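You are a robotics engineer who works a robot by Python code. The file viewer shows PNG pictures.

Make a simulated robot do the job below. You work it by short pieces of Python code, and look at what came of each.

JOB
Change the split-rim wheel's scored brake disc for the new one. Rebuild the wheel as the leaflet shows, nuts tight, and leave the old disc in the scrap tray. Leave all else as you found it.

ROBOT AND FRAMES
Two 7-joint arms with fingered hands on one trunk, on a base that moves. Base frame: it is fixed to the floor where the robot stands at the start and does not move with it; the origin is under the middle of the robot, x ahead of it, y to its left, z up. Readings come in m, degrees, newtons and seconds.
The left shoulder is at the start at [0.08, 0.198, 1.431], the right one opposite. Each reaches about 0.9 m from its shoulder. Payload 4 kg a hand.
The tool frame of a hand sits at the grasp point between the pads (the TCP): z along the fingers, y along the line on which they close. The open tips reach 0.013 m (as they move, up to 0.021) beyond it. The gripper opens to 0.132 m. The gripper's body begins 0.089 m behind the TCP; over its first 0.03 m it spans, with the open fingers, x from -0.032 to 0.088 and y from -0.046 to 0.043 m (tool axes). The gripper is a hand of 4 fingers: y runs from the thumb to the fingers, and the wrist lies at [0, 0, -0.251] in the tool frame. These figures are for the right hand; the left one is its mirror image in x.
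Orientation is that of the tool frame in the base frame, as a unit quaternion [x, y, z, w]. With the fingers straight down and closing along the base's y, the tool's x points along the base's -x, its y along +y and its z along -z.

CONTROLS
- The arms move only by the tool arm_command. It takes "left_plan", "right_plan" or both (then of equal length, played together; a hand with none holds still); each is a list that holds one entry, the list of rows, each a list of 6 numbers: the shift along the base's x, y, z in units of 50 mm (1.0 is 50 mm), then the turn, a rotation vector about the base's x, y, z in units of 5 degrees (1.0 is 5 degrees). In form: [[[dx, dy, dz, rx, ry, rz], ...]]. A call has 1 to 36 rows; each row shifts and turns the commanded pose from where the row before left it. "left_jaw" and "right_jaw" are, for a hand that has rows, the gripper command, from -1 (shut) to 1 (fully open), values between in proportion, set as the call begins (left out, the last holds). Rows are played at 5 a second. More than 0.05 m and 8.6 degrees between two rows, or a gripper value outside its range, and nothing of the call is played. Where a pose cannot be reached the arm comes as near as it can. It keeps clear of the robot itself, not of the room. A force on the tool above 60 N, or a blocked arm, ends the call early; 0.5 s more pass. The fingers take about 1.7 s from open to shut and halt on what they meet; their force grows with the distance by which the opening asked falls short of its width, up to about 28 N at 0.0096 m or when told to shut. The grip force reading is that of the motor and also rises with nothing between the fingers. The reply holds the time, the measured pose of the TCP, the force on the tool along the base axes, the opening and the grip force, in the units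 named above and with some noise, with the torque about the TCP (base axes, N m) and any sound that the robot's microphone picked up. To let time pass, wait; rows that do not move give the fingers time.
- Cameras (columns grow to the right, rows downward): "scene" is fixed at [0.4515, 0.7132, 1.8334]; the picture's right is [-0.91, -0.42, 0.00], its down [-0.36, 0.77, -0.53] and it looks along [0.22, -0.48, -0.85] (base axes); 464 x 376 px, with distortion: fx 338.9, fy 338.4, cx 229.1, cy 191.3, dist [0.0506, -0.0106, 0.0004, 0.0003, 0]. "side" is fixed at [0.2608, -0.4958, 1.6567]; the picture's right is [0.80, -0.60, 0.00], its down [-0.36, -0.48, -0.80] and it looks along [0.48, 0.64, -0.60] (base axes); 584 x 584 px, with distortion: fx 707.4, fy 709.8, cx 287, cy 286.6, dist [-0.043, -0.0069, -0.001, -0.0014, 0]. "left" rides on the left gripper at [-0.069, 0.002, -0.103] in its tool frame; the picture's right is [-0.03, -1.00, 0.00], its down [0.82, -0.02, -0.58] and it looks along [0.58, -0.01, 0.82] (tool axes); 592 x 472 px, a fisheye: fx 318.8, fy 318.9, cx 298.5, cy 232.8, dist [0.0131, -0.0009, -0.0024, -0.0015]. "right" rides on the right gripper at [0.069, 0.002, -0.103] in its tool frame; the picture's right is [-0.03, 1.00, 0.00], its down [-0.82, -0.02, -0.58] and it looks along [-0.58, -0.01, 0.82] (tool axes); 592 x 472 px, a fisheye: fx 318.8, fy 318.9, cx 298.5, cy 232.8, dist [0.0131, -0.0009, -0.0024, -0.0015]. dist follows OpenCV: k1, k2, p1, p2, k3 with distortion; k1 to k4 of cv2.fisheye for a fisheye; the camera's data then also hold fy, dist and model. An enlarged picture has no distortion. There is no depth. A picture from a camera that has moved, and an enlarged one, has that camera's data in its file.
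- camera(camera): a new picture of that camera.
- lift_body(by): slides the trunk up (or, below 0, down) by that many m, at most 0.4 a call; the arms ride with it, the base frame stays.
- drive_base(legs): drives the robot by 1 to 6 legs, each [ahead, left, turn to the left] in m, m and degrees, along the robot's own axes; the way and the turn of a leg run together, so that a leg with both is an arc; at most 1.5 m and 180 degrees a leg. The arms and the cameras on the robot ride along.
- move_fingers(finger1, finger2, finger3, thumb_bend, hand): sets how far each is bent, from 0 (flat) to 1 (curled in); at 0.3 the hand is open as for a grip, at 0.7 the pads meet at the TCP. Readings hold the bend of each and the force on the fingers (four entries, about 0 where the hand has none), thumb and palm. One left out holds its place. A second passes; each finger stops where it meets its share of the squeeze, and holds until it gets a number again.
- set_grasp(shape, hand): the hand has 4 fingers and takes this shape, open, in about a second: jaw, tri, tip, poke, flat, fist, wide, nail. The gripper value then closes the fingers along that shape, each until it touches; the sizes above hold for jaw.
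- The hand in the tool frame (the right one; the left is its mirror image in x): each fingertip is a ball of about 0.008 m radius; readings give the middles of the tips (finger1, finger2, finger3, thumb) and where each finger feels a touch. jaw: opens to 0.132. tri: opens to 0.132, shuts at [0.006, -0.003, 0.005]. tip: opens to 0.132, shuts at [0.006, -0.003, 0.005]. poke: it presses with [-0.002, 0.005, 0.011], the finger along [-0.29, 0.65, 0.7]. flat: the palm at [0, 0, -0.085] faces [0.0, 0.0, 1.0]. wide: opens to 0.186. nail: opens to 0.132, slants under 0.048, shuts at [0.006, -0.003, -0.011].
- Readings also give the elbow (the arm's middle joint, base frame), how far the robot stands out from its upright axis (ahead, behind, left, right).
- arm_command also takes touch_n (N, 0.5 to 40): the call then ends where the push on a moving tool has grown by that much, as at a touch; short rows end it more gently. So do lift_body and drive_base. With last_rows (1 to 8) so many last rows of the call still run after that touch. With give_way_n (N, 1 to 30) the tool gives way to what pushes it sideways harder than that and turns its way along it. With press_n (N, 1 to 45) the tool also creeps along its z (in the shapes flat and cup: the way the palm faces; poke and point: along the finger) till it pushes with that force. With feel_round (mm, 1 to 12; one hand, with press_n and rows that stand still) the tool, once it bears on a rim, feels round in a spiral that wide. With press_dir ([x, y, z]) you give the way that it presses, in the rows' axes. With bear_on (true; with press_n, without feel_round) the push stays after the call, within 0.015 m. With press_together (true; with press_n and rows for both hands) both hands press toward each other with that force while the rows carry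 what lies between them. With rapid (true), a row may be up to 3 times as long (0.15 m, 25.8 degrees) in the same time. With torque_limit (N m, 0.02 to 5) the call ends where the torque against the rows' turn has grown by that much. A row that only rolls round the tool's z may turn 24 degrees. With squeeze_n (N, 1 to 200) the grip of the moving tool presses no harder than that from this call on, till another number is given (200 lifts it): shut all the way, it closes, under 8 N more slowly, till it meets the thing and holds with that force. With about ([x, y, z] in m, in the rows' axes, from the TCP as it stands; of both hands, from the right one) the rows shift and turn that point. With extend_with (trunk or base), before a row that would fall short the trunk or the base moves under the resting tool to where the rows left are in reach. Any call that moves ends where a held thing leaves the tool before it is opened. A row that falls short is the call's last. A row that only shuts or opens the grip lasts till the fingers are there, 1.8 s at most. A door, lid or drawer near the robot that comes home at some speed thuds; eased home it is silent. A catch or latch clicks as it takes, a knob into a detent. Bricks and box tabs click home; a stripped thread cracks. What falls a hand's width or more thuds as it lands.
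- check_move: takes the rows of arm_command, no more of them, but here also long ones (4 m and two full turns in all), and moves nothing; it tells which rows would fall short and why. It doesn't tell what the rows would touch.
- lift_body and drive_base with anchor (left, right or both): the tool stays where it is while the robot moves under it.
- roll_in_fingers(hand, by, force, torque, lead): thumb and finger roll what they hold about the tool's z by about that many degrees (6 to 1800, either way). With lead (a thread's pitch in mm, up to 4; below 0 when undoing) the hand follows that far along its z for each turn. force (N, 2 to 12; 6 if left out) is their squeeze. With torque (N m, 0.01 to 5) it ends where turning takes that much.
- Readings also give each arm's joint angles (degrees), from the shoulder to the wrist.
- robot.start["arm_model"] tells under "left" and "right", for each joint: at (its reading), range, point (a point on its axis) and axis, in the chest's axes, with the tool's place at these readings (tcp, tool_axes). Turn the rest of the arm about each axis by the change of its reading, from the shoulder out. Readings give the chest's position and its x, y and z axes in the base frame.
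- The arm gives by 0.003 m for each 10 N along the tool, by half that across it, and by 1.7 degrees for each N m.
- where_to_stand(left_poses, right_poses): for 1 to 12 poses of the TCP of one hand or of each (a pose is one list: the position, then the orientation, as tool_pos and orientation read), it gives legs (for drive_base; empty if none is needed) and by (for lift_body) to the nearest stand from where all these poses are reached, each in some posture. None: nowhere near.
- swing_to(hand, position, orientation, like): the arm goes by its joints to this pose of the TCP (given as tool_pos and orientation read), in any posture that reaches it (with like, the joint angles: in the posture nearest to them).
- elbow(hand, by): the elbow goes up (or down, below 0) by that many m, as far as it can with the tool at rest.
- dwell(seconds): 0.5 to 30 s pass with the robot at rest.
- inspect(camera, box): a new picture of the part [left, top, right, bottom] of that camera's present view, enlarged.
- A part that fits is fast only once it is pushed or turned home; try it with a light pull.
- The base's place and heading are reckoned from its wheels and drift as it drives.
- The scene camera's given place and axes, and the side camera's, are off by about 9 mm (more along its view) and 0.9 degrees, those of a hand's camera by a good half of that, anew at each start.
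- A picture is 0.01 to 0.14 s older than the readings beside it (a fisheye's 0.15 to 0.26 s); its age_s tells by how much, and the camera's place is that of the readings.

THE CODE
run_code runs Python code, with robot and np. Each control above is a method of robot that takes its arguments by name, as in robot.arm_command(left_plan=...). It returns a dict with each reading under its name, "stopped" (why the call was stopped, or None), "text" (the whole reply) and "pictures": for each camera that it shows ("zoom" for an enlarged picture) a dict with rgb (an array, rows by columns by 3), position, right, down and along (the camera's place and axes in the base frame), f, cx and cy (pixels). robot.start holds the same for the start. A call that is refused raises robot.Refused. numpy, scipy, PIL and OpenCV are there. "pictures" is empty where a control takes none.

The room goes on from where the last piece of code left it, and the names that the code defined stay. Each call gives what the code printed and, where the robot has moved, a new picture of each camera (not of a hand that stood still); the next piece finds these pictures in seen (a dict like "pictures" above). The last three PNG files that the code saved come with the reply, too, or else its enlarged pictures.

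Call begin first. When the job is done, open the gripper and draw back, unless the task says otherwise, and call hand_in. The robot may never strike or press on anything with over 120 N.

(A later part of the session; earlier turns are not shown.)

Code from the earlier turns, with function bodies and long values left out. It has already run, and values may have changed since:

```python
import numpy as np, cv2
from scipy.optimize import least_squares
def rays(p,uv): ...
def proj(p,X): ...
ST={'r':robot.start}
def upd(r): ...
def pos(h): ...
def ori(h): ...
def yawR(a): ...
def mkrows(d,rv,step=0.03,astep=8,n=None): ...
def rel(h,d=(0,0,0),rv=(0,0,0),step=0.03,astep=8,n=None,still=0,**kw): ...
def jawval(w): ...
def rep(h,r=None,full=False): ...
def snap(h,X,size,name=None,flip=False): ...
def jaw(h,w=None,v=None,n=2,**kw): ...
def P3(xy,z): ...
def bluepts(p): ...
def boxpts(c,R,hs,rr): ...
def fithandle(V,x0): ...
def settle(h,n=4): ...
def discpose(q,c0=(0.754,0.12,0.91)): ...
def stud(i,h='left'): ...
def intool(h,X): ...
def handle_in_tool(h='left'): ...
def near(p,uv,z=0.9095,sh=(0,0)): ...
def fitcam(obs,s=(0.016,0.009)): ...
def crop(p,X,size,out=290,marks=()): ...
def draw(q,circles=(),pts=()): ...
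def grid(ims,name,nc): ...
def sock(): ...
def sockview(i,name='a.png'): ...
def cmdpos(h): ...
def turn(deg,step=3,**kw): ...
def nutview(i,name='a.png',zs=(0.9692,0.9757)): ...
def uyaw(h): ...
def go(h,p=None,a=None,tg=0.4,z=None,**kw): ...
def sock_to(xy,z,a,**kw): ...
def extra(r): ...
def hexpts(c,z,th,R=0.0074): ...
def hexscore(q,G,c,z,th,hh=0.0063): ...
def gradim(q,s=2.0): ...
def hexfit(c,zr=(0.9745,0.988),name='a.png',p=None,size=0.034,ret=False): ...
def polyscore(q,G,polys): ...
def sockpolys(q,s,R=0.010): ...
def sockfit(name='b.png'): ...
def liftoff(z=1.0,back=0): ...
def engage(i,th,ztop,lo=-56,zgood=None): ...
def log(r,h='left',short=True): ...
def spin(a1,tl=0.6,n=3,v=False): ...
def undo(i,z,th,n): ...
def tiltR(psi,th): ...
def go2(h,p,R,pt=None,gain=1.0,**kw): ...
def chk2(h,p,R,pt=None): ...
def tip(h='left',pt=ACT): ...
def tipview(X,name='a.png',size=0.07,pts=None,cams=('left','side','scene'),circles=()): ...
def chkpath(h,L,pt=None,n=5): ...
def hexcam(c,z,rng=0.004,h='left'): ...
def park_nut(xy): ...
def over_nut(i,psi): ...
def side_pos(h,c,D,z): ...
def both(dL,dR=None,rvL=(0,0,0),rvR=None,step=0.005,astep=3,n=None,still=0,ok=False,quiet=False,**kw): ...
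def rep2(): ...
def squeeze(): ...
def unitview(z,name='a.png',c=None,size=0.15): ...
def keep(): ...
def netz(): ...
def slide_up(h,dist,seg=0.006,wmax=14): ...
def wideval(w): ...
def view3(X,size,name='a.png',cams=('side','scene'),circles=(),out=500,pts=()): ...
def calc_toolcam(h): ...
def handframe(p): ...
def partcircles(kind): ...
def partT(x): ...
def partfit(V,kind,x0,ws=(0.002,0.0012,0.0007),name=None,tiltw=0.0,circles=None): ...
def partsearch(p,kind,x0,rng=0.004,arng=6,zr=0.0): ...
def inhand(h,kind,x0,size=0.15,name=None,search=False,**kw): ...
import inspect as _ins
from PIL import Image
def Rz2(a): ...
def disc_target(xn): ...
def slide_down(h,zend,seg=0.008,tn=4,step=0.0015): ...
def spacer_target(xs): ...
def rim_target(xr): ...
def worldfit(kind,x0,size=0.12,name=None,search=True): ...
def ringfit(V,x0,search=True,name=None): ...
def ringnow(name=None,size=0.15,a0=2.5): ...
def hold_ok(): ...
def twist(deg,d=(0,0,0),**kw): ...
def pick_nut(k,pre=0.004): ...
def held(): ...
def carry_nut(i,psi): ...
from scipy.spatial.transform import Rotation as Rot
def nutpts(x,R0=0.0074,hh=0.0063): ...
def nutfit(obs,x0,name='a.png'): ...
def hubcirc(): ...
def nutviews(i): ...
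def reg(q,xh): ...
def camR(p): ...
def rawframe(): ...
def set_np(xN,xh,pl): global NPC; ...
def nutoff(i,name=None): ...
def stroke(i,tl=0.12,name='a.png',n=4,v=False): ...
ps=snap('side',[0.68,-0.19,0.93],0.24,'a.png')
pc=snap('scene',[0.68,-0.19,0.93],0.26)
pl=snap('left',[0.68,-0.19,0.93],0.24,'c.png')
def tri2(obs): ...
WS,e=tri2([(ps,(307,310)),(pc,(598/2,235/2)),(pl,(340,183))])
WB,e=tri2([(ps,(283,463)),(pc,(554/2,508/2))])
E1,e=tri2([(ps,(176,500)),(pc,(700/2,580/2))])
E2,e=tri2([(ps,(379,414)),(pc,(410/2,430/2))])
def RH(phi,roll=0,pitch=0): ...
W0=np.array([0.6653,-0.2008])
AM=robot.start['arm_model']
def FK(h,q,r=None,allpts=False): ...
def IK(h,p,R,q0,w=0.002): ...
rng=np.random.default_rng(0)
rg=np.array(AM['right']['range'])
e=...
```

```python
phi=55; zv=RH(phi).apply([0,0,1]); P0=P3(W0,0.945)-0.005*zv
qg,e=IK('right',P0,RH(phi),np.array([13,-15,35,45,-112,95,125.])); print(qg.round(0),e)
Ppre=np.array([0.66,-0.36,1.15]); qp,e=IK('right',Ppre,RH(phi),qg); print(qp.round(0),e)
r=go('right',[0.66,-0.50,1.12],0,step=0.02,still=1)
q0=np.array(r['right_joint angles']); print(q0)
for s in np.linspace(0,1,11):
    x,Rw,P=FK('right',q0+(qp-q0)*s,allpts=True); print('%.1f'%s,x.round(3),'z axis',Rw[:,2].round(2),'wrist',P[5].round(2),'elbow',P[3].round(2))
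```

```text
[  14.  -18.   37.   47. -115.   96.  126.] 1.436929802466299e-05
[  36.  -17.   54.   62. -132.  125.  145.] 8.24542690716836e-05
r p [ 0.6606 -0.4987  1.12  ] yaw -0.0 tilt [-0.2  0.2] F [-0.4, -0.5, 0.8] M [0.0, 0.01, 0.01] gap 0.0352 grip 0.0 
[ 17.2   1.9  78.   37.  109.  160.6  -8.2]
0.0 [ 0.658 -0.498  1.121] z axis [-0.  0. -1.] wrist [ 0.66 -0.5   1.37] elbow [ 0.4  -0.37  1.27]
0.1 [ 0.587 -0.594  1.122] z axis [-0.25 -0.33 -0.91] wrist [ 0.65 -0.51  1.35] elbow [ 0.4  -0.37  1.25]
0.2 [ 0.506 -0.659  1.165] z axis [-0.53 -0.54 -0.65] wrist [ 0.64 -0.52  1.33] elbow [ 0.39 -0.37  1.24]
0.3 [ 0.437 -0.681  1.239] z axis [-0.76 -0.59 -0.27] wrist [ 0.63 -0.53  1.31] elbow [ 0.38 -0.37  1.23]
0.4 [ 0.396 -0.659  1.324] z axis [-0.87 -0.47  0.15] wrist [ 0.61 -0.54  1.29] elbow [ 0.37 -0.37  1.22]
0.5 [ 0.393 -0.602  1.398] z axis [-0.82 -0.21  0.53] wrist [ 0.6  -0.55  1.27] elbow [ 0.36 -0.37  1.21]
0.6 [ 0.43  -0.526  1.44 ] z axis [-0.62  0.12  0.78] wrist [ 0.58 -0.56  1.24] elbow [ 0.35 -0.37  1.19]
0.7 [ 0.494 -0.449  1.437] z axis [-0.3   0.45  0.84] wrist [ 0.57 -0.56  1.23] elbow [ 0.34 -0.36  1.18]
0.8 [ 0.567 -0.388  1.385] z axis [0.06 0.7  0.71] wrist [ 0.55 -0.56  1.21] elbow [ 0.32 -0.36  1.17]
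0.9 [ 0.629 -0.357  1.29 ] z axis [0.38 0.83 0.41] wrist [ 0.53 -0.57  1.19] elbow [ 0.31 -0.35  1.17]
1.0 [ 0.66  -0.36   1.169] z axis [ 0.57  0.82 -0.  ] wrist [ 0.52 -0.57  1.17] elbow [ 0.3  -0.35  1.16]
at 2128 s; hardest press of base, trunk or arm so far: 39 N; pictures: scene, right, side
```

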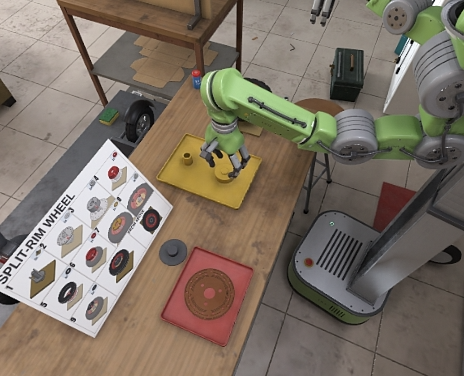

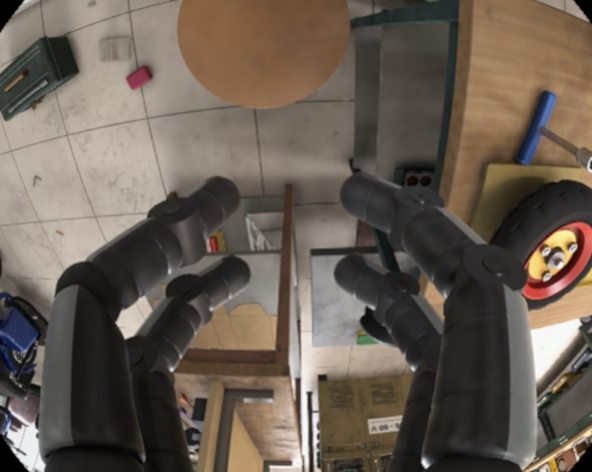

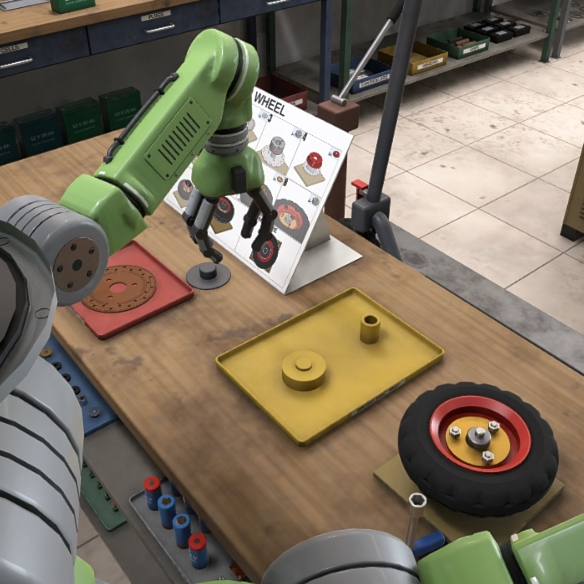

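```python
qp,e=IK('right',Ppre,RH(phi),qg)
for s in (0.25,0.5,0.75,1.0):
    q=q0+(qp-q0)*s; x,Rw=FK('right',q)
    r=upd(robot.swing_to(hand='right',position=[float(v) for v in x],orientation=[float(v) for v in Rot.from_matrix(Rw).as_quat()],like=[float(v) for v in q]))
    print(s,r['stopped'],r['right_tool_pos'],r['right_joint angles'],r['right_wrist_force'],[l for l in r['text'].split('\n') if 'hardest' in l or 'stopped' in l or 'leant' in l])
    if r['stopped']: break
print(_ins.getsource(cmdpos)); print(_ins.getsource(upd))
```

```text
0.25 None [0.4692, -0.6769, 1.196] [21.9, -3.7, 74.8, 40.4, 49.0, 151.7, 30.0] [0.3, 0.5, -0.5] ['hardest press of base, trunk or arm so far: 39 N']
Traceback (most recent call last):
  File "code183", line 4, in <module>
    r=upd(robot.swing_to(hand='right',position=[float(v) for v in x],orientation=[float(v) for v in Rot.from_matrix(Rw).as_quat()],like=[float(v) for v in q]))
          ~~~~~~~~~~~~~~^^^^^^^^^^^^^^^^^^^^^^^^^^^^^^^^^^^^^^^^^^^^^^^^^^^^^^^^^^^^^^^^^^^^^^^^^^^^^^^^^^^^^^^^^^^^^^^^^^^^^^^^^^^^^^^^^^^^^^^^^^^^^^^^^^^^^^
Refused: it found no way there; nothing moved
at 2130 s; hardest press of base, trunk or arm so far: 39 N; pictures: scene, right, side
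```

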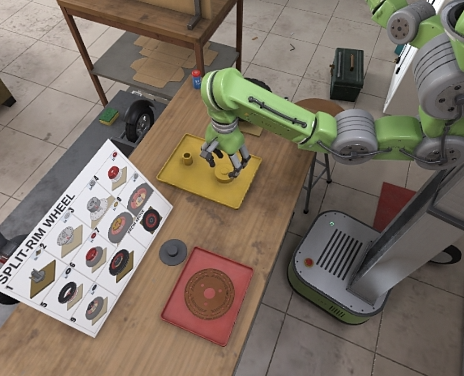

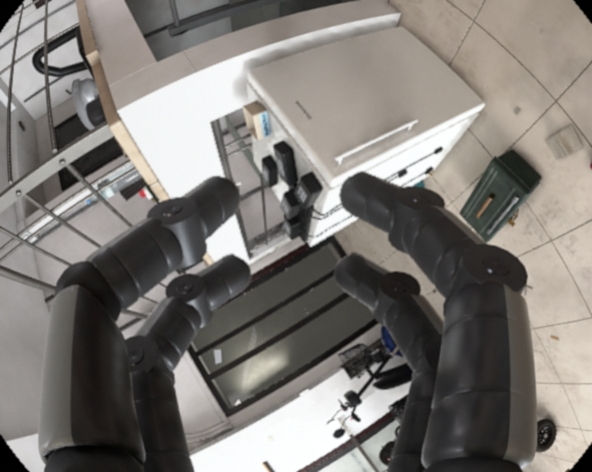

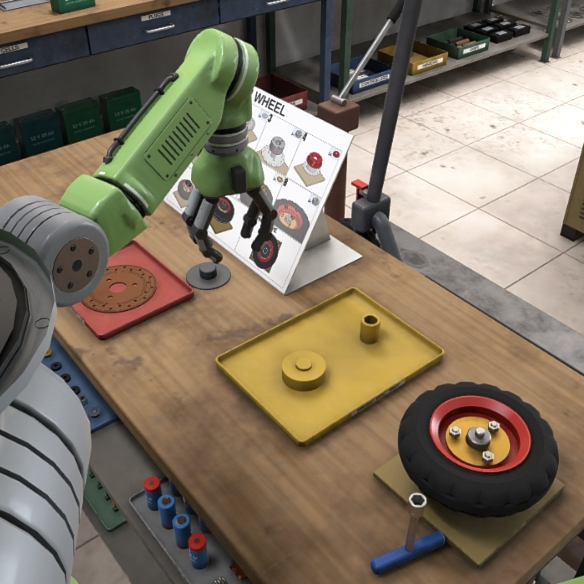

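```python
def swing(hh,q):
    x,Rw=FK(hh,q)
    try: r=upd(robot.swing_to(hand=hh,position=[float(v) for v in x],orientation=[float(v) for v in Rot.from_matrix(Rw).as_quat()],like=[float(v) for v in q]))
    except robot.Refused as e: print('refused',np.round(q),x.round(2),e); return False
    print('ok',r['stopped'],r[hh+'_tool_pos'],r[hh+'_joint angles'],r[hh+'_wrist_force'],[l for l in r['text'].split('\n') if 'hardest' in l or 'stopped' in l or 'leant' in l]); return not r['stopped']
Q=[np.array([24,-8,72,48,20,120,60.]),np.array([26,-12,68,52,-30,115,90.]),np.array([30,-15,62,58,-80,118,120.]),qp]
for q in Q: print(FK('right',q)[0].round(2),FK('right',q)[1][:,2].round(2))
for q in Q:
    if not swing('right',q): break
```

```text
[ 0.43 -0.67  1.4 ] [-0.73 -0.55  0.4 ]
[ 0.49 -0.51  1.49] [-0.38  0.1   0.92]
[ 0.6  -0.38  1.4 ] [0.19 0.68 0.71]
[ 0.66 -0.36  1.15] [0.57 0.82 0.  ]
ok None [0.4256, -0.6721, 1.3995] [24.1, -9.4, 73.9, 46.6, 19.6, 120.8, 60.5] [-0.2, 0.6, -0.5] ['hardest press of base, trunk or arm so far: 39 N']
ok None [0.4937, -0.5102, 1.4904] [25.9, -13.2, 68.6, 52.1, -30.0, 115.4, 89.6] [0.0, -0.2, -0.5] ['hardest press of base, trunk or arm so far: 39 N']
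ok None [0.6025, -0.3778, 1.4041] [30.2, -16.4, 64.0, 57.8, -79.5, 117.4, 120.7] [0.1, -0.9, -0.2] ['hardest press of base, trunk or arm so far: 39 N']
ok None [0.659, -0.3603, 1.1483] [35.9, -18.3, 56.9, 56.9, -132.8, 125.3, 141.5] [0.6, -0.7, -0.6] ['hardest press of base, trunk or arm so far: 39 N']
at 2137 s; hardest press of base, trunk or arm so far: 39 N; pictures: scene, right, side
```

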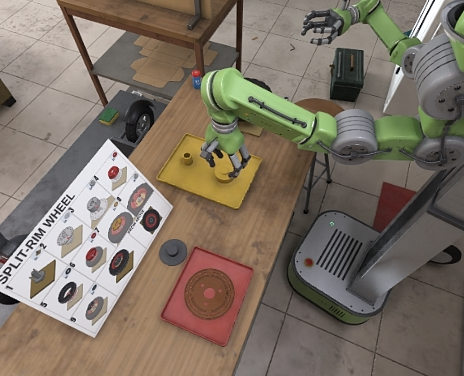

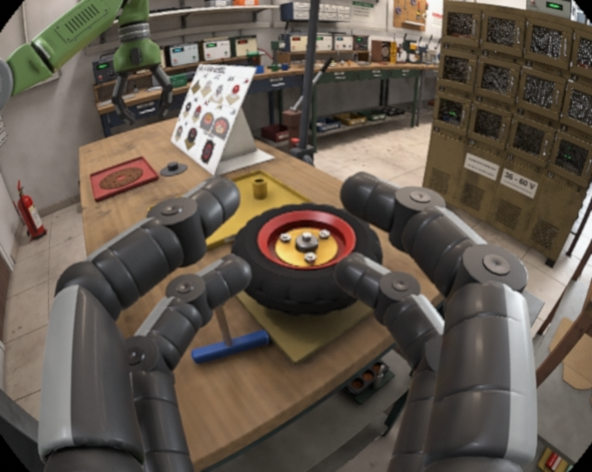

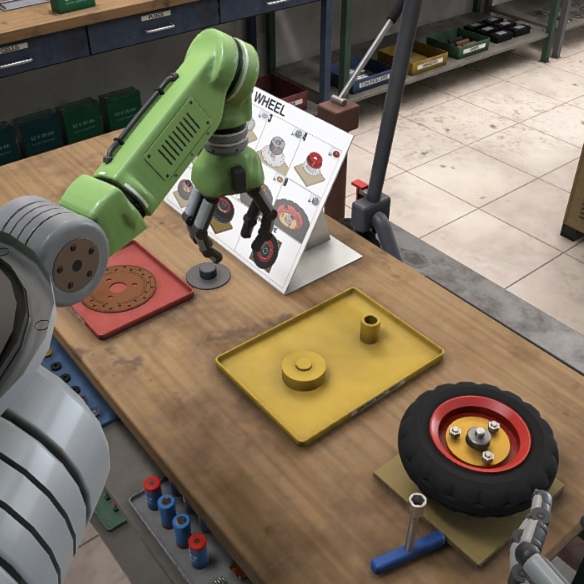

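```python
HO=np.array([0.62,-0.13,1.0])
L=[(P0-0.08*zv+[0,0,0.08],RH(phi)),(P0-0.06*zv,RH(phi)),(P0,RH(phi)),(P0+[-0.03,0,0.008],RH(phi)),(HO,RH(phi)),(HO,RH(phi,-90)),(HO,RH(phi,-180))]
print(chkpath('right',L,n=4))
def rowsfor(hh,L,n):
    p0=cmdpos(hh); R0=ori(hh); rows=[]
    for p,R in L:
        rows+=mkrows(np.asarray(p,float)-p0,(R*R0.inv()).as_rotvec(degrees=True),n=n); p0,R0=np.asarray(p,float),R
    return rows
aH=(2*phi+12.8); print('handle heading after roll',aH)
LL=[(cmdpos('left'),ori('left'))]*7+[(HO+0.005*zv+[0,0.08,0.13],yawR(aH)),(HO+0.005*zv+[0,0,0.12],yawR(aH)),(HO+0.005*zv+[0,0,0.058],yawR(aH))]
print(robot.check_move(right_plan=[rowsfor('right',L+[L[-1]]*3,3)],left_plan=[rowsfor('left',LL,3)])['text'][:900])
```

```text
every row is in reach
handle heading after roll 122.8
left hand would fall short: row 22, 23, 24, 25, 26, 27 (row 22: joint 3, 6 at its end (1 is at the shoulder); short by 0.035 m and 5.0 degrees; another posture of the arm reaches the last pose; with extend_with the robot looks for a place from which the rows are in reach)
left fingertips at the last pose, as now bent (base frame): [[0.588, -0.127, 1.053], [0.608, -0.157, 1.053], [0.659, -0.124, 1.052], [0.638, -0.094, 1.053]]
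right fingertips at the last pose, as now bent (base frame): [[0.602, -0.111, 0.982], [0.602, -0.111, 1.018], [0.643, -0.14, 1.018], [0.643, -0.14, 0.982]]
at 2137 s; hardest press of base, trunk or arm so far: 39 N; pictures: scene, side
```

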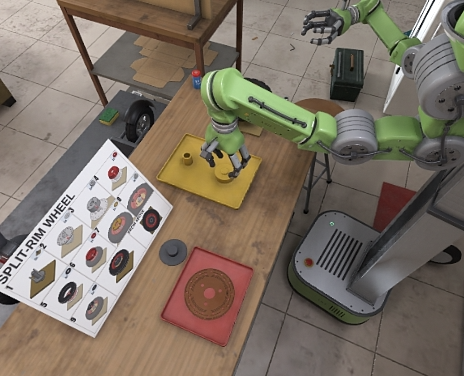

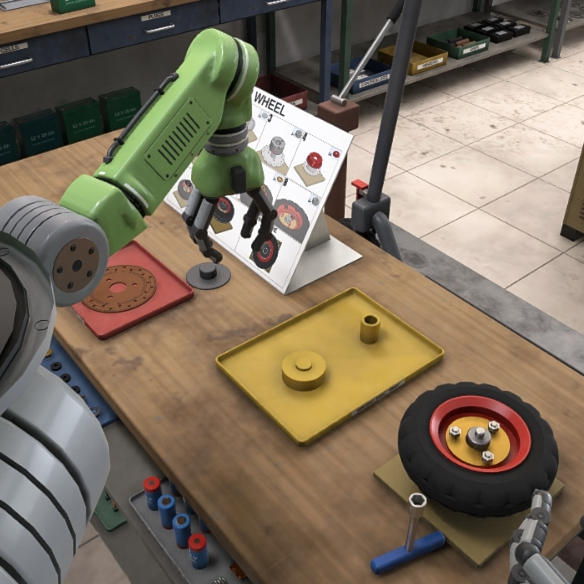

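```python
HO2=np.array([0.675,-0.055,0.995])
LL=[(cmdpos('left'),ori('left'))]*8+[(HO2+0.005*zv+[0.03,0.12,0.10],yawR(aH)),(HO2+0.005*zv+[0,0,0.10],yawR(aH)),(HO2+0.005*zv+[0,0,0.058],yawR(aH))]
print(robot.check_move(right_plan=[rowsfor('right',L+[(HO2,RH(phi,-180))]*4,3)],left_plan=[rowsfor('left',LL,3)])['text'][:400])
h='right'
r=go2(h,P0-0.08*zv+[0,0,0.09],RH(phi),step=0.02,jaw=jawval(0.035))
r=go2(h,P0-0.06*zv+[0,0,0.02],RH(phi),step=0.01,touch_n=4)
r=go2(h,P0-0.05*zv+[0,0,0.002],RH(phi),step=0.004,touch_n=4,still=2); rep(h,r,True)
X=P3(W0,0.94); ims=[]
for c,sz in (('right',0.22),('side',0.3),('scene',0.3)):
    ims.append(draw(crop(snap(c,X,sz),X,sz*0.9,500),[],[P3(W0,0.927),P3(W0,0.963)]))
grid(ims,'a.png',3)
```

```text
every row is in reach
left fingertips at the last pose, as now bent (base frame): [[0.643, -0.052, 1.048], [0.663, -0.082, 1.048], [0.714, -0.049, 1.047], [0.693, -0.019, 1.048]]
right fingertips at the last pose, as now bent (base frame): [[0.657, -0.036, 0.977], [0.657, -0.036, 1.013], [0.698, -0.065, 1.013], [0.698, -0.065, 0.977]]
r p [ 0.6172 -0.2699  1.0357] yaw -125.1 tilt [32.9 46.9] F [0.1, 0.2, 0.3] M [0.01, 0.02, 0.02] gap 0.0353 grip 0.0 
r p [ 0.6271 -0.2556  0.9649] yaw -124.8 tilt [32.7 47. ] F [0.2, 0.3, -0.5] M [0.0, -0.01, 0.03] gap 0.0353 grip 0.1 
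r p [ 0.6338 -0.2467  0.9461] yaw -125.0 tilt [32.9 46.9] F [0.6, -0.4, -0.1] M [0.0, 0.02, 0.0] gap 0.0353 grip 0.1 
r p [ 0.6338 -0.2467  0.9461] yaw -125.0 tilt [32.9 46.9] F [0.6, -0.4, -0.1] M [0.0, 0.02, 0.0] gap 0.0353 grip 0.1 
  ff [0.0, 0.0, 0.0, 0.0, 0.0, 0.0] bend [0.59, 0.6, 0.6, 0.59] tips [[0.0186, 0.0258, 0.0048], [-0.0177, 0.0248, 0.0053], [-0.0176, -0.0247, 0.0045], [0.0174, -0.0248, 0.0049]] q [23.9, -18.3, 36.9, 45.7, -123.9, 107.8, 119.5]
at 2145 s; hardest press of base, trunk or arm so far: 39 N; pictures: scene, right, side, a.png
```

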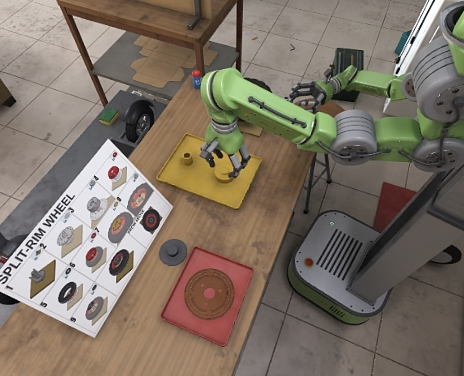

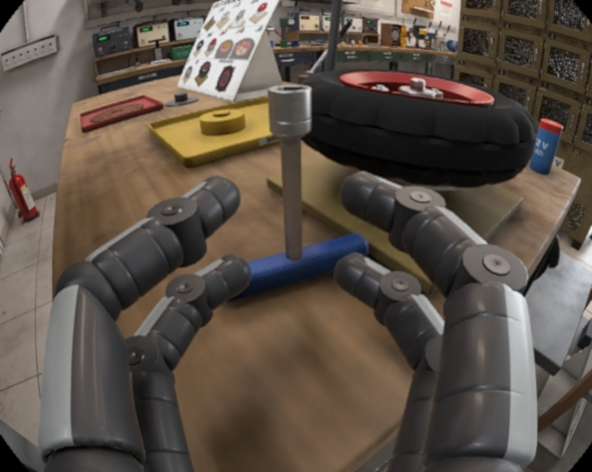

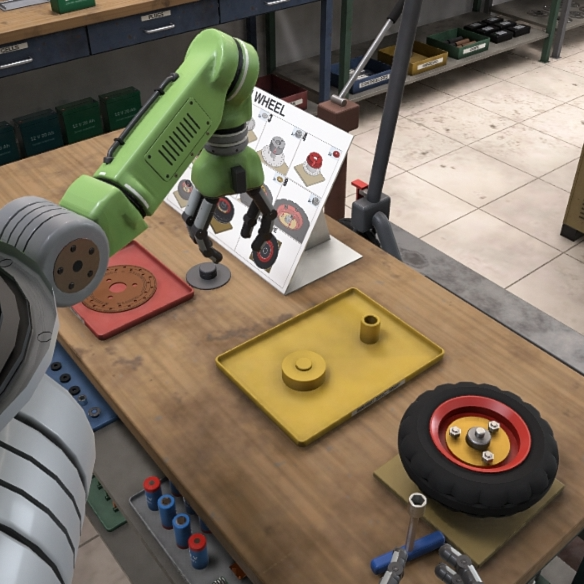

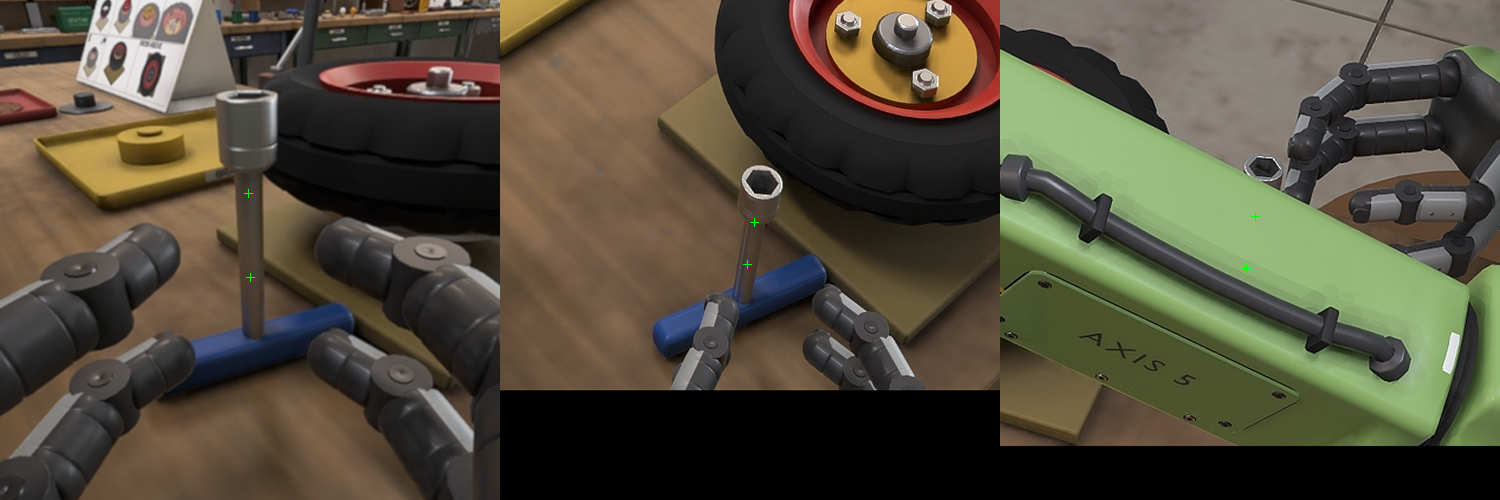

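```python
r=go('left',[0.70,0.33,1.10],80,step=0.02,quiet=True)
r=go2(h,P0+0.0005*zv,RH(phi),step=0.004,still=3,touch_n=3)
X=P3(W0,0.945); ims=[]; Q_={}
T=[tip(h,t) for t in ST['r']['right_fingertips']]
mid=[(T[0]+T[3])/2,(T[1]+T[2])/2]; print(np.array(mid), W0)
for c,sz in (('right',0.16),('side',0.16),('scene',0.25)):
    Q_[c]=crop(snap(c,X,sz),X,0.13,520); ims.append(draw(Q_[c],[],mid+T))
grid(ims,'a.png',3)
```

```text
r p [ 0.6618 -0.2039  0.9447] yaw -125.0 tilt [32.9 46.9] F [0.3, 0.3, 0.0] M [-0.01, 0.0, 0.0] gap 0.0353 grip 0.1 
[[ 0.665  -0.2003  0.9627]
 [ 0.6646 -0.1998  0.9271]] [ 0.6653 -0.2008]
at 2150 s; hardest press of base, trunk or arm so far: 39 N; pictures: scene, right, left, side, a.png
```

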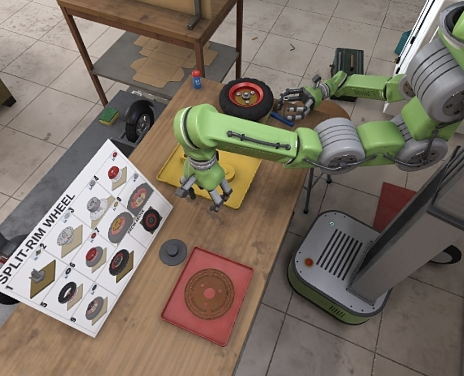

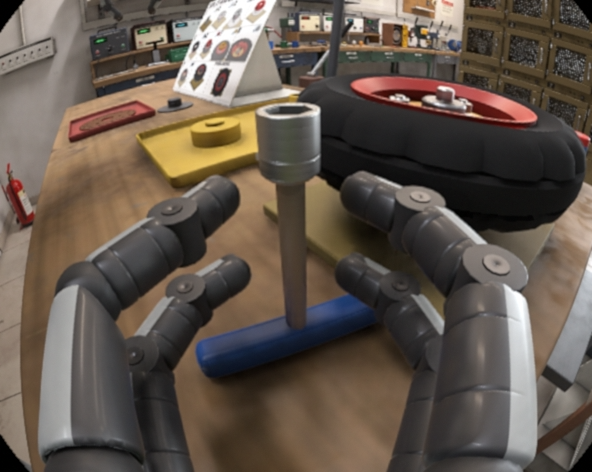

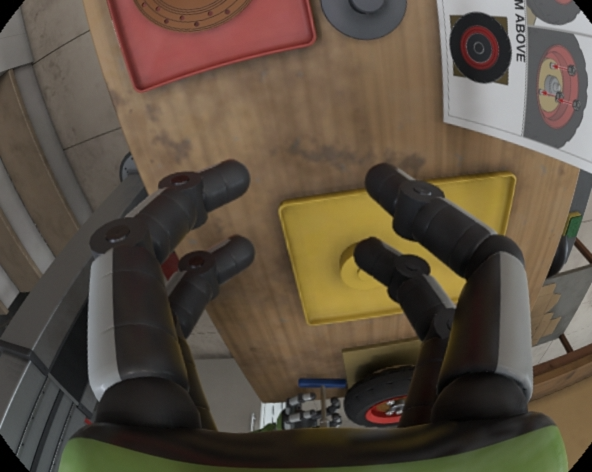

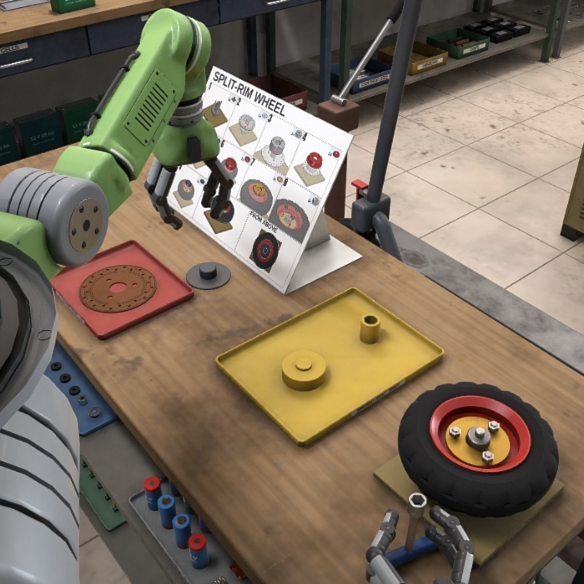

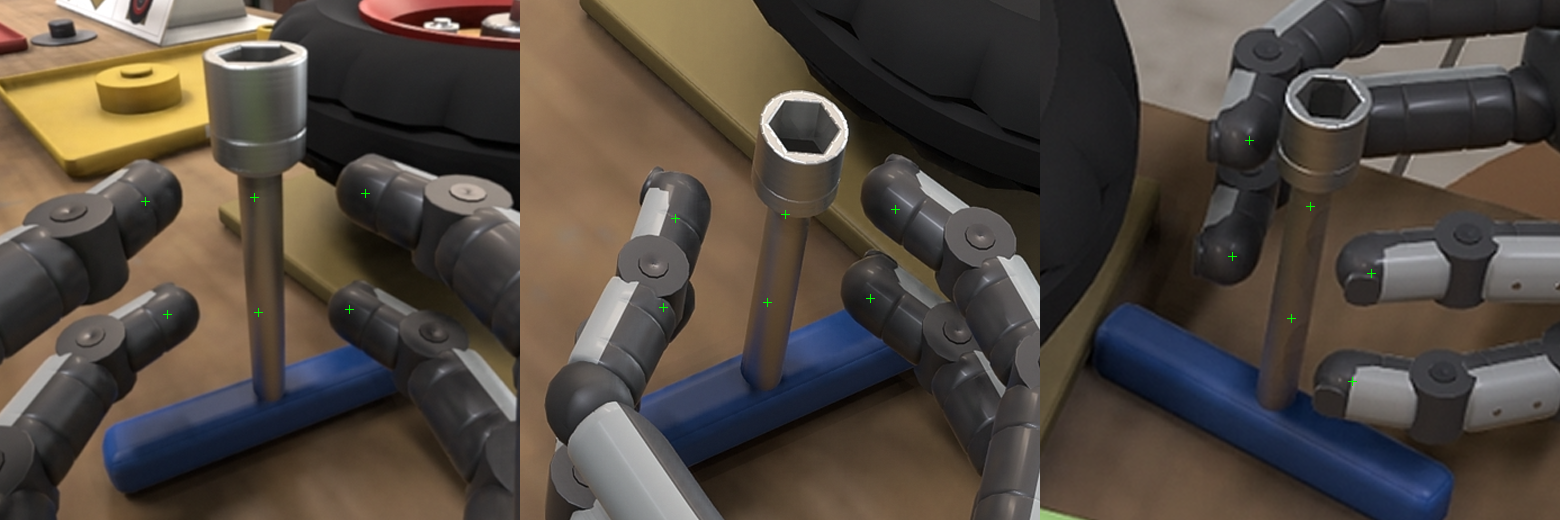

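```python
yv=RH(phi).apply([0,1,0])
r=rel(h,yv*0.0009,step=0.001,still=1)
r=jaw(h,v=-1,n=6,squeeze_n=12); rep(h,r,True); print(r.get('right_touch'))
r=rel(h,(0,0,0.005),step=0.001,still=2); rep(h,r,True); print(r.get('right_touch'))
X=P3(W0,0.945); ims=[]
for c,sz in (('right',0.16),('side',0.16),('scene',0.25)):
    ims.append(crop(snap(c,X,sz),X,0.13,520)['rgb'])
grid(ims,'a.png',3)
```

```text
r p [ 0.6633 -0.204   0.9437] yaw -125.1 tilt [32.9 46.9] F [-0.1, -0.8, -0.4] M [0.01, 0.01, -0.01] gap 0.0353 grip 0.1 
r p [ 0.6635 -0.2039  0.9441] yaw -124.9 tilt [32.8 47. ] F [0.3, 0.0, -0.3] M [0.03, 0.0, 0.02] gap 0.0054 grip 12.3 
r p [ 0.6635 -0.2039  0.9441] yaw -124.9 tilt [32.8 47. ] F [0.3, 0.0, -0.3] M [0.03, 0.0, 0.02] gap 0.0054 grip 12.3 
  ff [11.2, 11.5, 11.0, 0.0, 10.5, 0.0] bend [0.7, 0.7, 0.69, 0.68] tips [[0.0173, 0.0089, 0.0047], [-0.0176, 0.008, 0.0049], [-0.0179, -0.0098, 0.005], [0.0175, -0.0117, 0.0055]] q [14.2, -16.7, 36.7, 43.5, -114.0, 96.2, 124.1]
[[0.0182, 0.0037, 0.0045], [-0.0176, 0.0035, 0.0034], [-0.0182, -0.0051, 0.0029], [0.0188, -0.006, 0.0032]]
r p [ 0.6642 -0.2039  0.9487] yaw -124.9 tilt [32.8 47. ] F [0.0, 0.7, -0.6] M [-0.01, 0.02, -0.02] gap 0.0054 grip 12.0 
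r p [ 0.6642 -0.2039  0.9487] yaw -124.9 tilt [32.8 47. ] F [0.0, 0.7, -0.6] M [-0.01, 0.02, -0.02] gap 0.0054 grip 12.0 
  ff [11.3, 11.2, 10.9, 0.0, 10.6, 0.0] bend [0.7, 0.7, 0.69, 0.68] tips [[0.0173, 0.0089, 0.0047], [-0.0176, 0.008, 0.0049], [-0.0179, -0.0098, 0.005], [0.0175, -0.0117, 0.0055]] q [14.2, -17.6, 37.7, 44.4, -114.2, 96.2, 125.0]
[[0.0187, 0.0031, 0.0041], [-0.0176, 0.004, 0.0037], [-0.018, -0.0048, 0.003], [0.0198, -0.0058, 0.0031]]
at 2155 s; hardest press of base, trunk or arm so far: 39 N; pictures: scene, right, side, a.png
```

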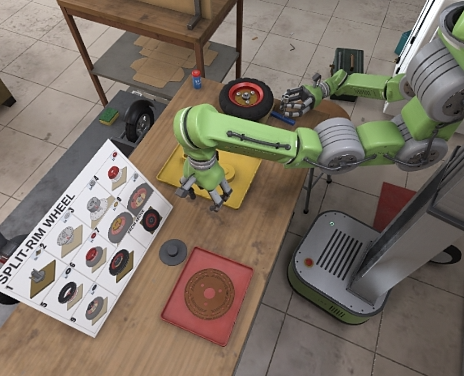

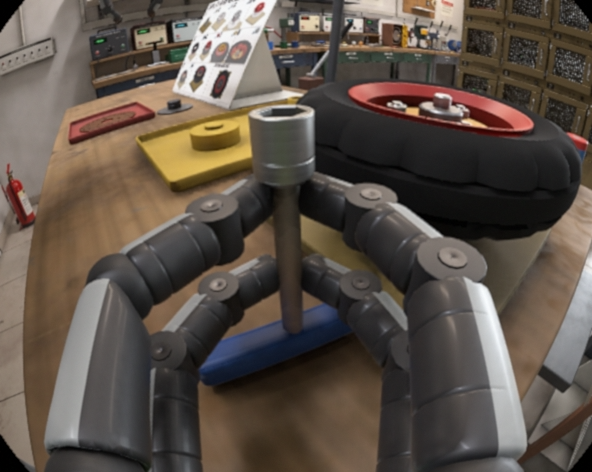

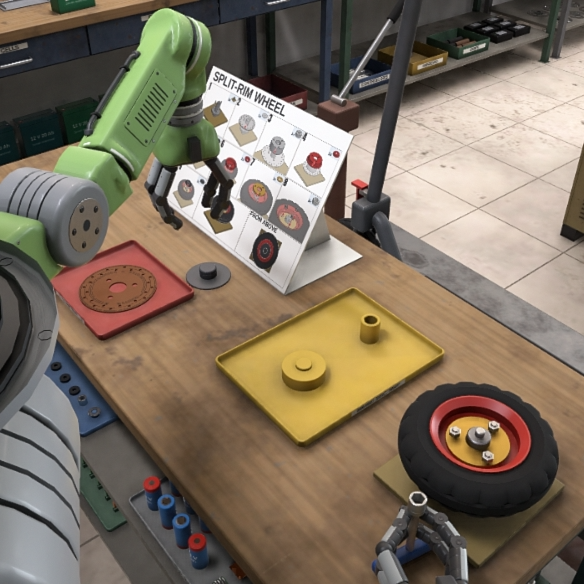

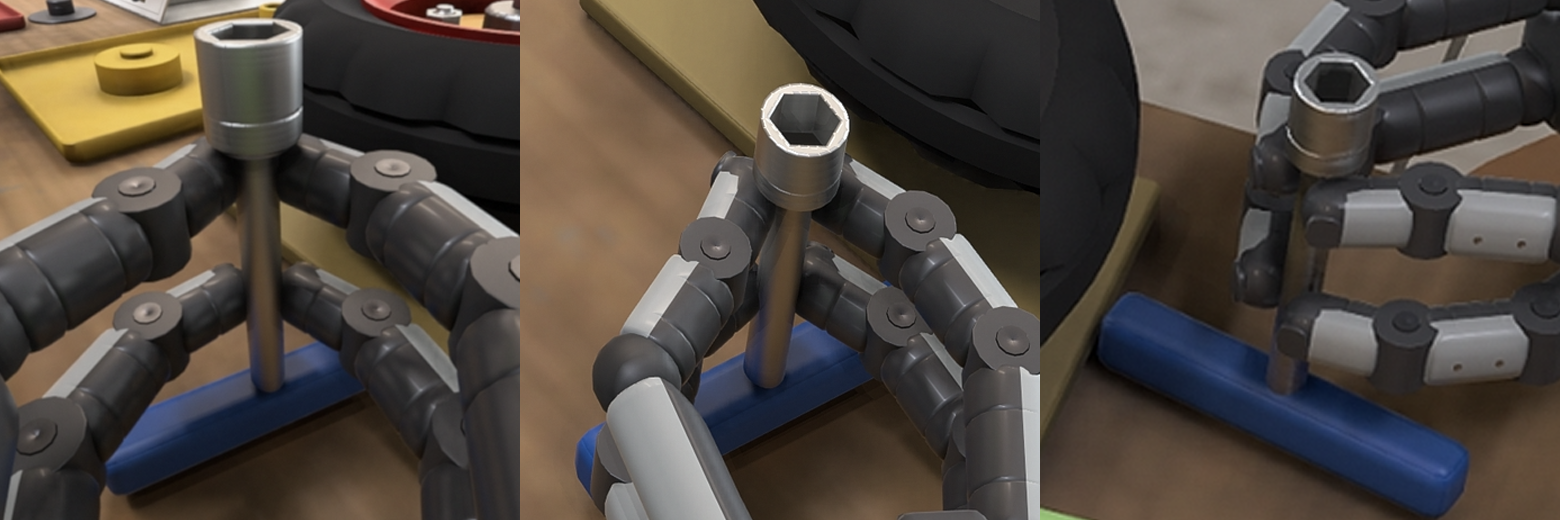

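```python
def rt():
    r=ST['r']; print('   ff',r['right_finger forces'],'touch z',[None if t is None else t[2] for t in (r.get('right_touch') or [])],'q',r['right_joint angles'])
r=go2(h,cmdpos(h)+[-0.03,0.005,0.003],RH(phi),step=0.004,still=1); rt()
r=go2(h,[0.625,-0.135,0.998],RH(phi),step=0.005,still=1); rt()
for a in (-45,-90,-135,-180):
    r=go2(h,[0.625,-0.135,0.998],RH(phi,a),astep=5,still=1); rt()
X=pos(h)+0.004*zv; ims=[]
for c,sz in (('right',0.2),('side',0.2),('scene',0.25)):
    ims.append(crop(snap(c,X,sz),X,0.18,520)['rgb'])
grid(ims,'a.png',3)
```

```text
r p [ 0.6323 -0.1994  0.9527] yaw -125.0 tilt [32.9 46.9] F [-0.6, 0.3, -1.2] M [0.01, -0.02, 0.0] gap 0.0054 grip 12.3 
   ff [11.4, 11.2, 10.6, 0.1, 10.7, 0.0] touch z [0.0037, 0.0035, 0.0029, 0.003] q [15.9, -25.1, 40.5, 49.8, -116.0, 98.0, 125.1]
r p [ 0.6246 -0.1354  0.9976] yaw -125.2 tilt [33.  46.8] F [1.4, -0.8, -1.0] M [0.01, 0.01, -0.02] gap 0.0047 grip 11.6 
   ff [11.3, 11.0, 10.5, 0.1, 10.8, 0.0] touch z [0.004, 0.0021, 0.0033, 0.0032] q [2.5, -38.2, 49.3, 60.4, -105.7, 81.2, 137.0]
r p [ 0.6242 -0.1354  0.998 ] yaw -124.6 tilt [32.8 46.9] F [0.0, -0.4, -1.4] M [0.02, 0.06, -0.02] gap 0.0054 grip 11.5 
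   ff [11.1, 9.8, 10.4, 0.0, 11.1, 0.1] touch z [0.003, 0.0027, 0.0028, 0.0032] q [2.6, -35.5, 42.7, 66.5, -106.8, 80.9, 94.5]
  > stopped in row 2 (right hand): the held thing left the tool; the commanded pose is now the measured one
r p [ 0.6259 -0.1341  0.9982] yaw -124.6 tilt [32.7 47.1] F [-0.3, -0.4, 0.0] M [0.03, -0.02, 0.01] gap 0.0001 grip 7.5 STOP
  ff [0.0, 0.0, 0.0, 0.1, 0.1, 0.0] bend [0.7, 0.7, 0.7, 0.7] tips [[0.0179, 0.0061, 0.006], [-0.0185, 0.0057, 0.0062], [-0.0178, -0.0074, 0.0062], [0.0178, -0.0069, 0.0062]] q [2.6, -35.4, 42.6, 66.5, -106.6, 81.0, 93.9]
Traceback (most recent call last):
  File "code189", line 6, in <module>
    r=go2(h,[0.625,-0.135,0.998],RH(phi,a),astep=5,still=1); rt()
  File "code66", line 10, in go2
    return rel(h,d,rv,**kw)
  File "code24", line 10, in play
    if bad: rep(h,r,True); raise Halt(str(r['stopped']))
                           ^^^^^^^^^^^^^^^^^^^^^^^^^^^^^
Halt: stopped in row 2 (right hand): the held thing left the tool; the commanded pose is now the measured one
at 2164 s; hardest press of base, trunk or arm so far: 39 N; pictures: scene, right, side
```

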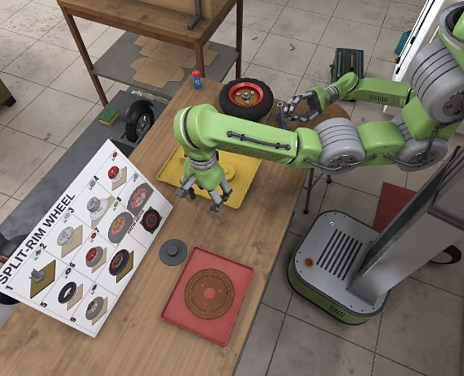

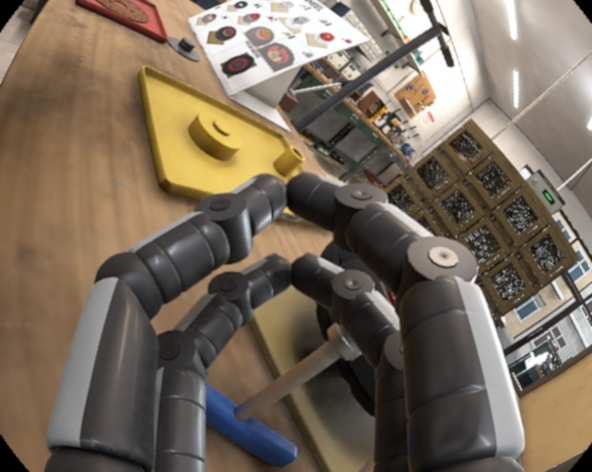

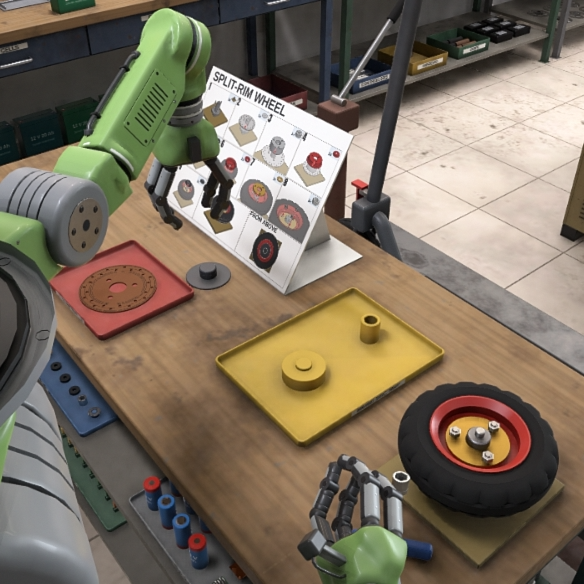

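```python
r=robot.dwell(seconds=3); upd(r); print([l for l in r['text'].split('\n') if 'heard' in l])
X=np.array([0.66,-0.18,0.93])
ps=snap('side',X,0.24,'a.png'); pr=snap('right',X,0.24,'c.png')
pc=snap('scene',X,0.26)
Image.fromarray(cv2.resize(np.asarray(pc['rgb']),None,fx=2,fy=2,interpolation=cv2.INTER_CUBIC)).save('b.png')
```

```text
[]
at 2169 s; hardest press of base, trunk or arm so far: 39 N; pictures: scene, side, a.png, c.png, b.png
```

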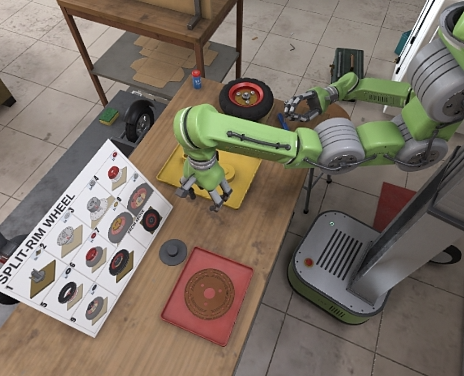

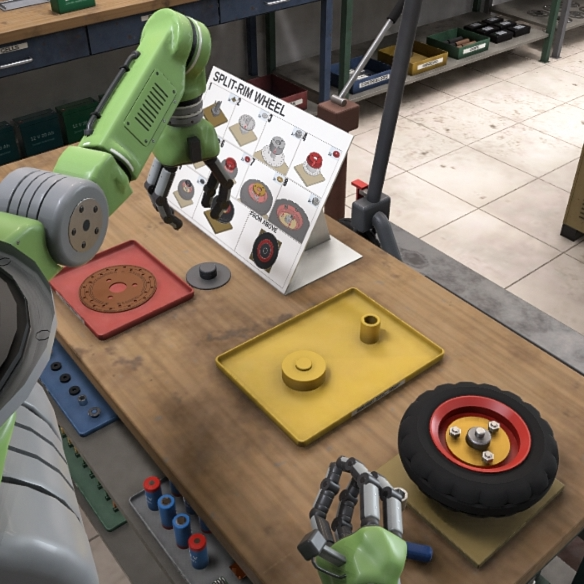

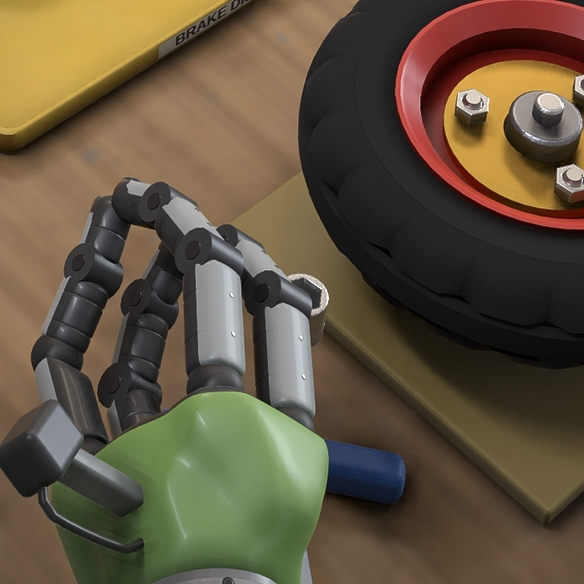

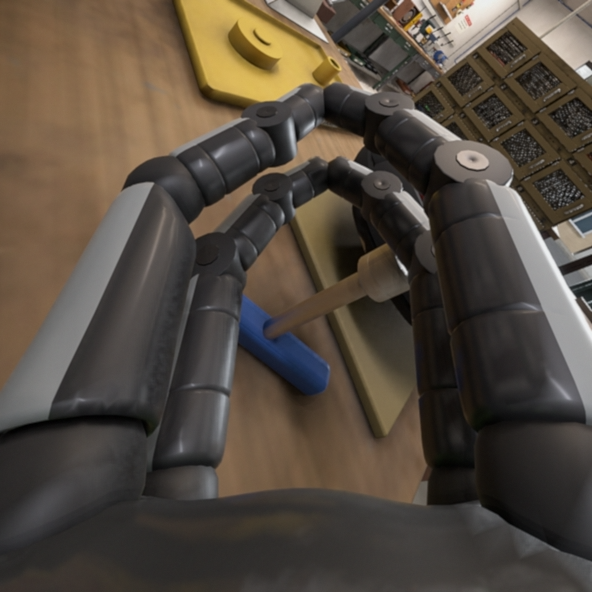

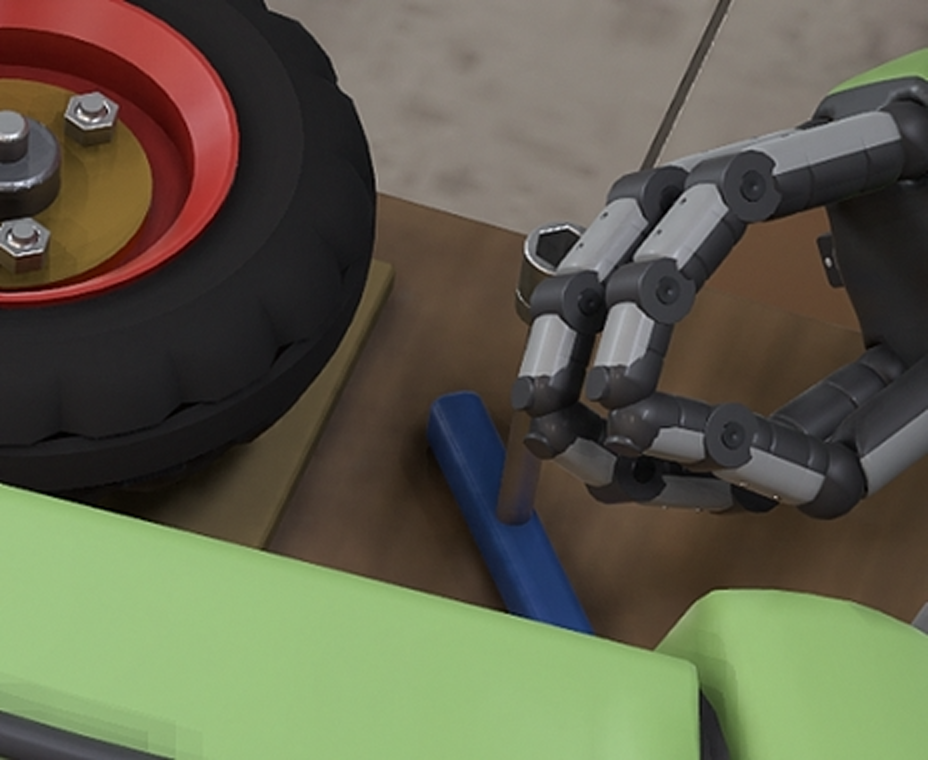

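```python
r=rel(h,(-0.01,0.008,0.02),step=0.004)
r=rel(h,(0,0,0.07),step=0.015)
r=go2(h,[0.60,-0.36,1.12],RH(phi,0),step=0.02,astep=6,still=1)
X=np.array([0.655,-0.18,0.93])
ps=snap('side',X,0.22,'a.png'); pr=snap('right',X,0.22,'c.png')
pc=snap('scene',X,0.26)
Image.fromarray(cv2.resize(np.asarray(pc['rgb']),None,fx=2,fy=2,interpolation=cv2.INTER_CUBIC)).save('b.png')
```

```text
r p [ 0.6149 -0.1268  1.0179] yaw -124.8 tilt [32.9 46.9] F [-0.1, -0.2, 0.1] M [-0.02, 0.0, 0.01] gap 0.0001 grip 11.7 
r p [ 0.6152 -0.1256  1.0882] yaw -124.8 tilt [32.9 46.9] F [-0.1, 0.1, -0.3] M [-0.01, 0.01, 0.01] gap 0.0001 grip 12.1 
  > stopped in row 2 (right hand): the arm was blocked (arm near the robot's body); the commanded pose is now the measured one
r p [ 0.6146 -0.1333  1.0904] yaw -124.6 tilt [32.8 47. ] F [0.6, 0.0, -0.2] M [-0.01, -0.02, 0.01] gap 0.0001 grip 11.7 STOP
  ff [0.0, 0.1, 0.1, 0.1, 0.0, 0.0] bend [0.71, 0.72, 0.71, 0.71] tips [[0.0178, 0.0041, 0.005], [-0.0188, 0.0042, 0.0056], [-0.018, -0.0056, 0.0056], [0.018, -0.0058, 0.0049]] q [2.7, -47.4, 51.9, 86.6, -113.6, 79.9, 114.6]
Traceback (most recent call last):
  File "code191", line 3, in <module>
    r=go2(h,[0.60,-0.36,1.12],RH(phi,0),step=0.02,astep=6,still=1)
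  File "code66", line 10, in go2
    return rel(h,d,rv,**kw)
  File "code24", line 10, in play
    if bad: rep(h,r,True); raise Halt(str(r['stopped']))
                           ^^^^^^^^^^^^^^^^^^^^^^^^^^^^^
Halt: stopped in row 2 (right hand): the arm was blocked (arm near the robot's body); the commanded pose is now the measured one
at 2173 s; hardest press of base, trunk or arm so far: 39 N; pictures: scene, right, side
```

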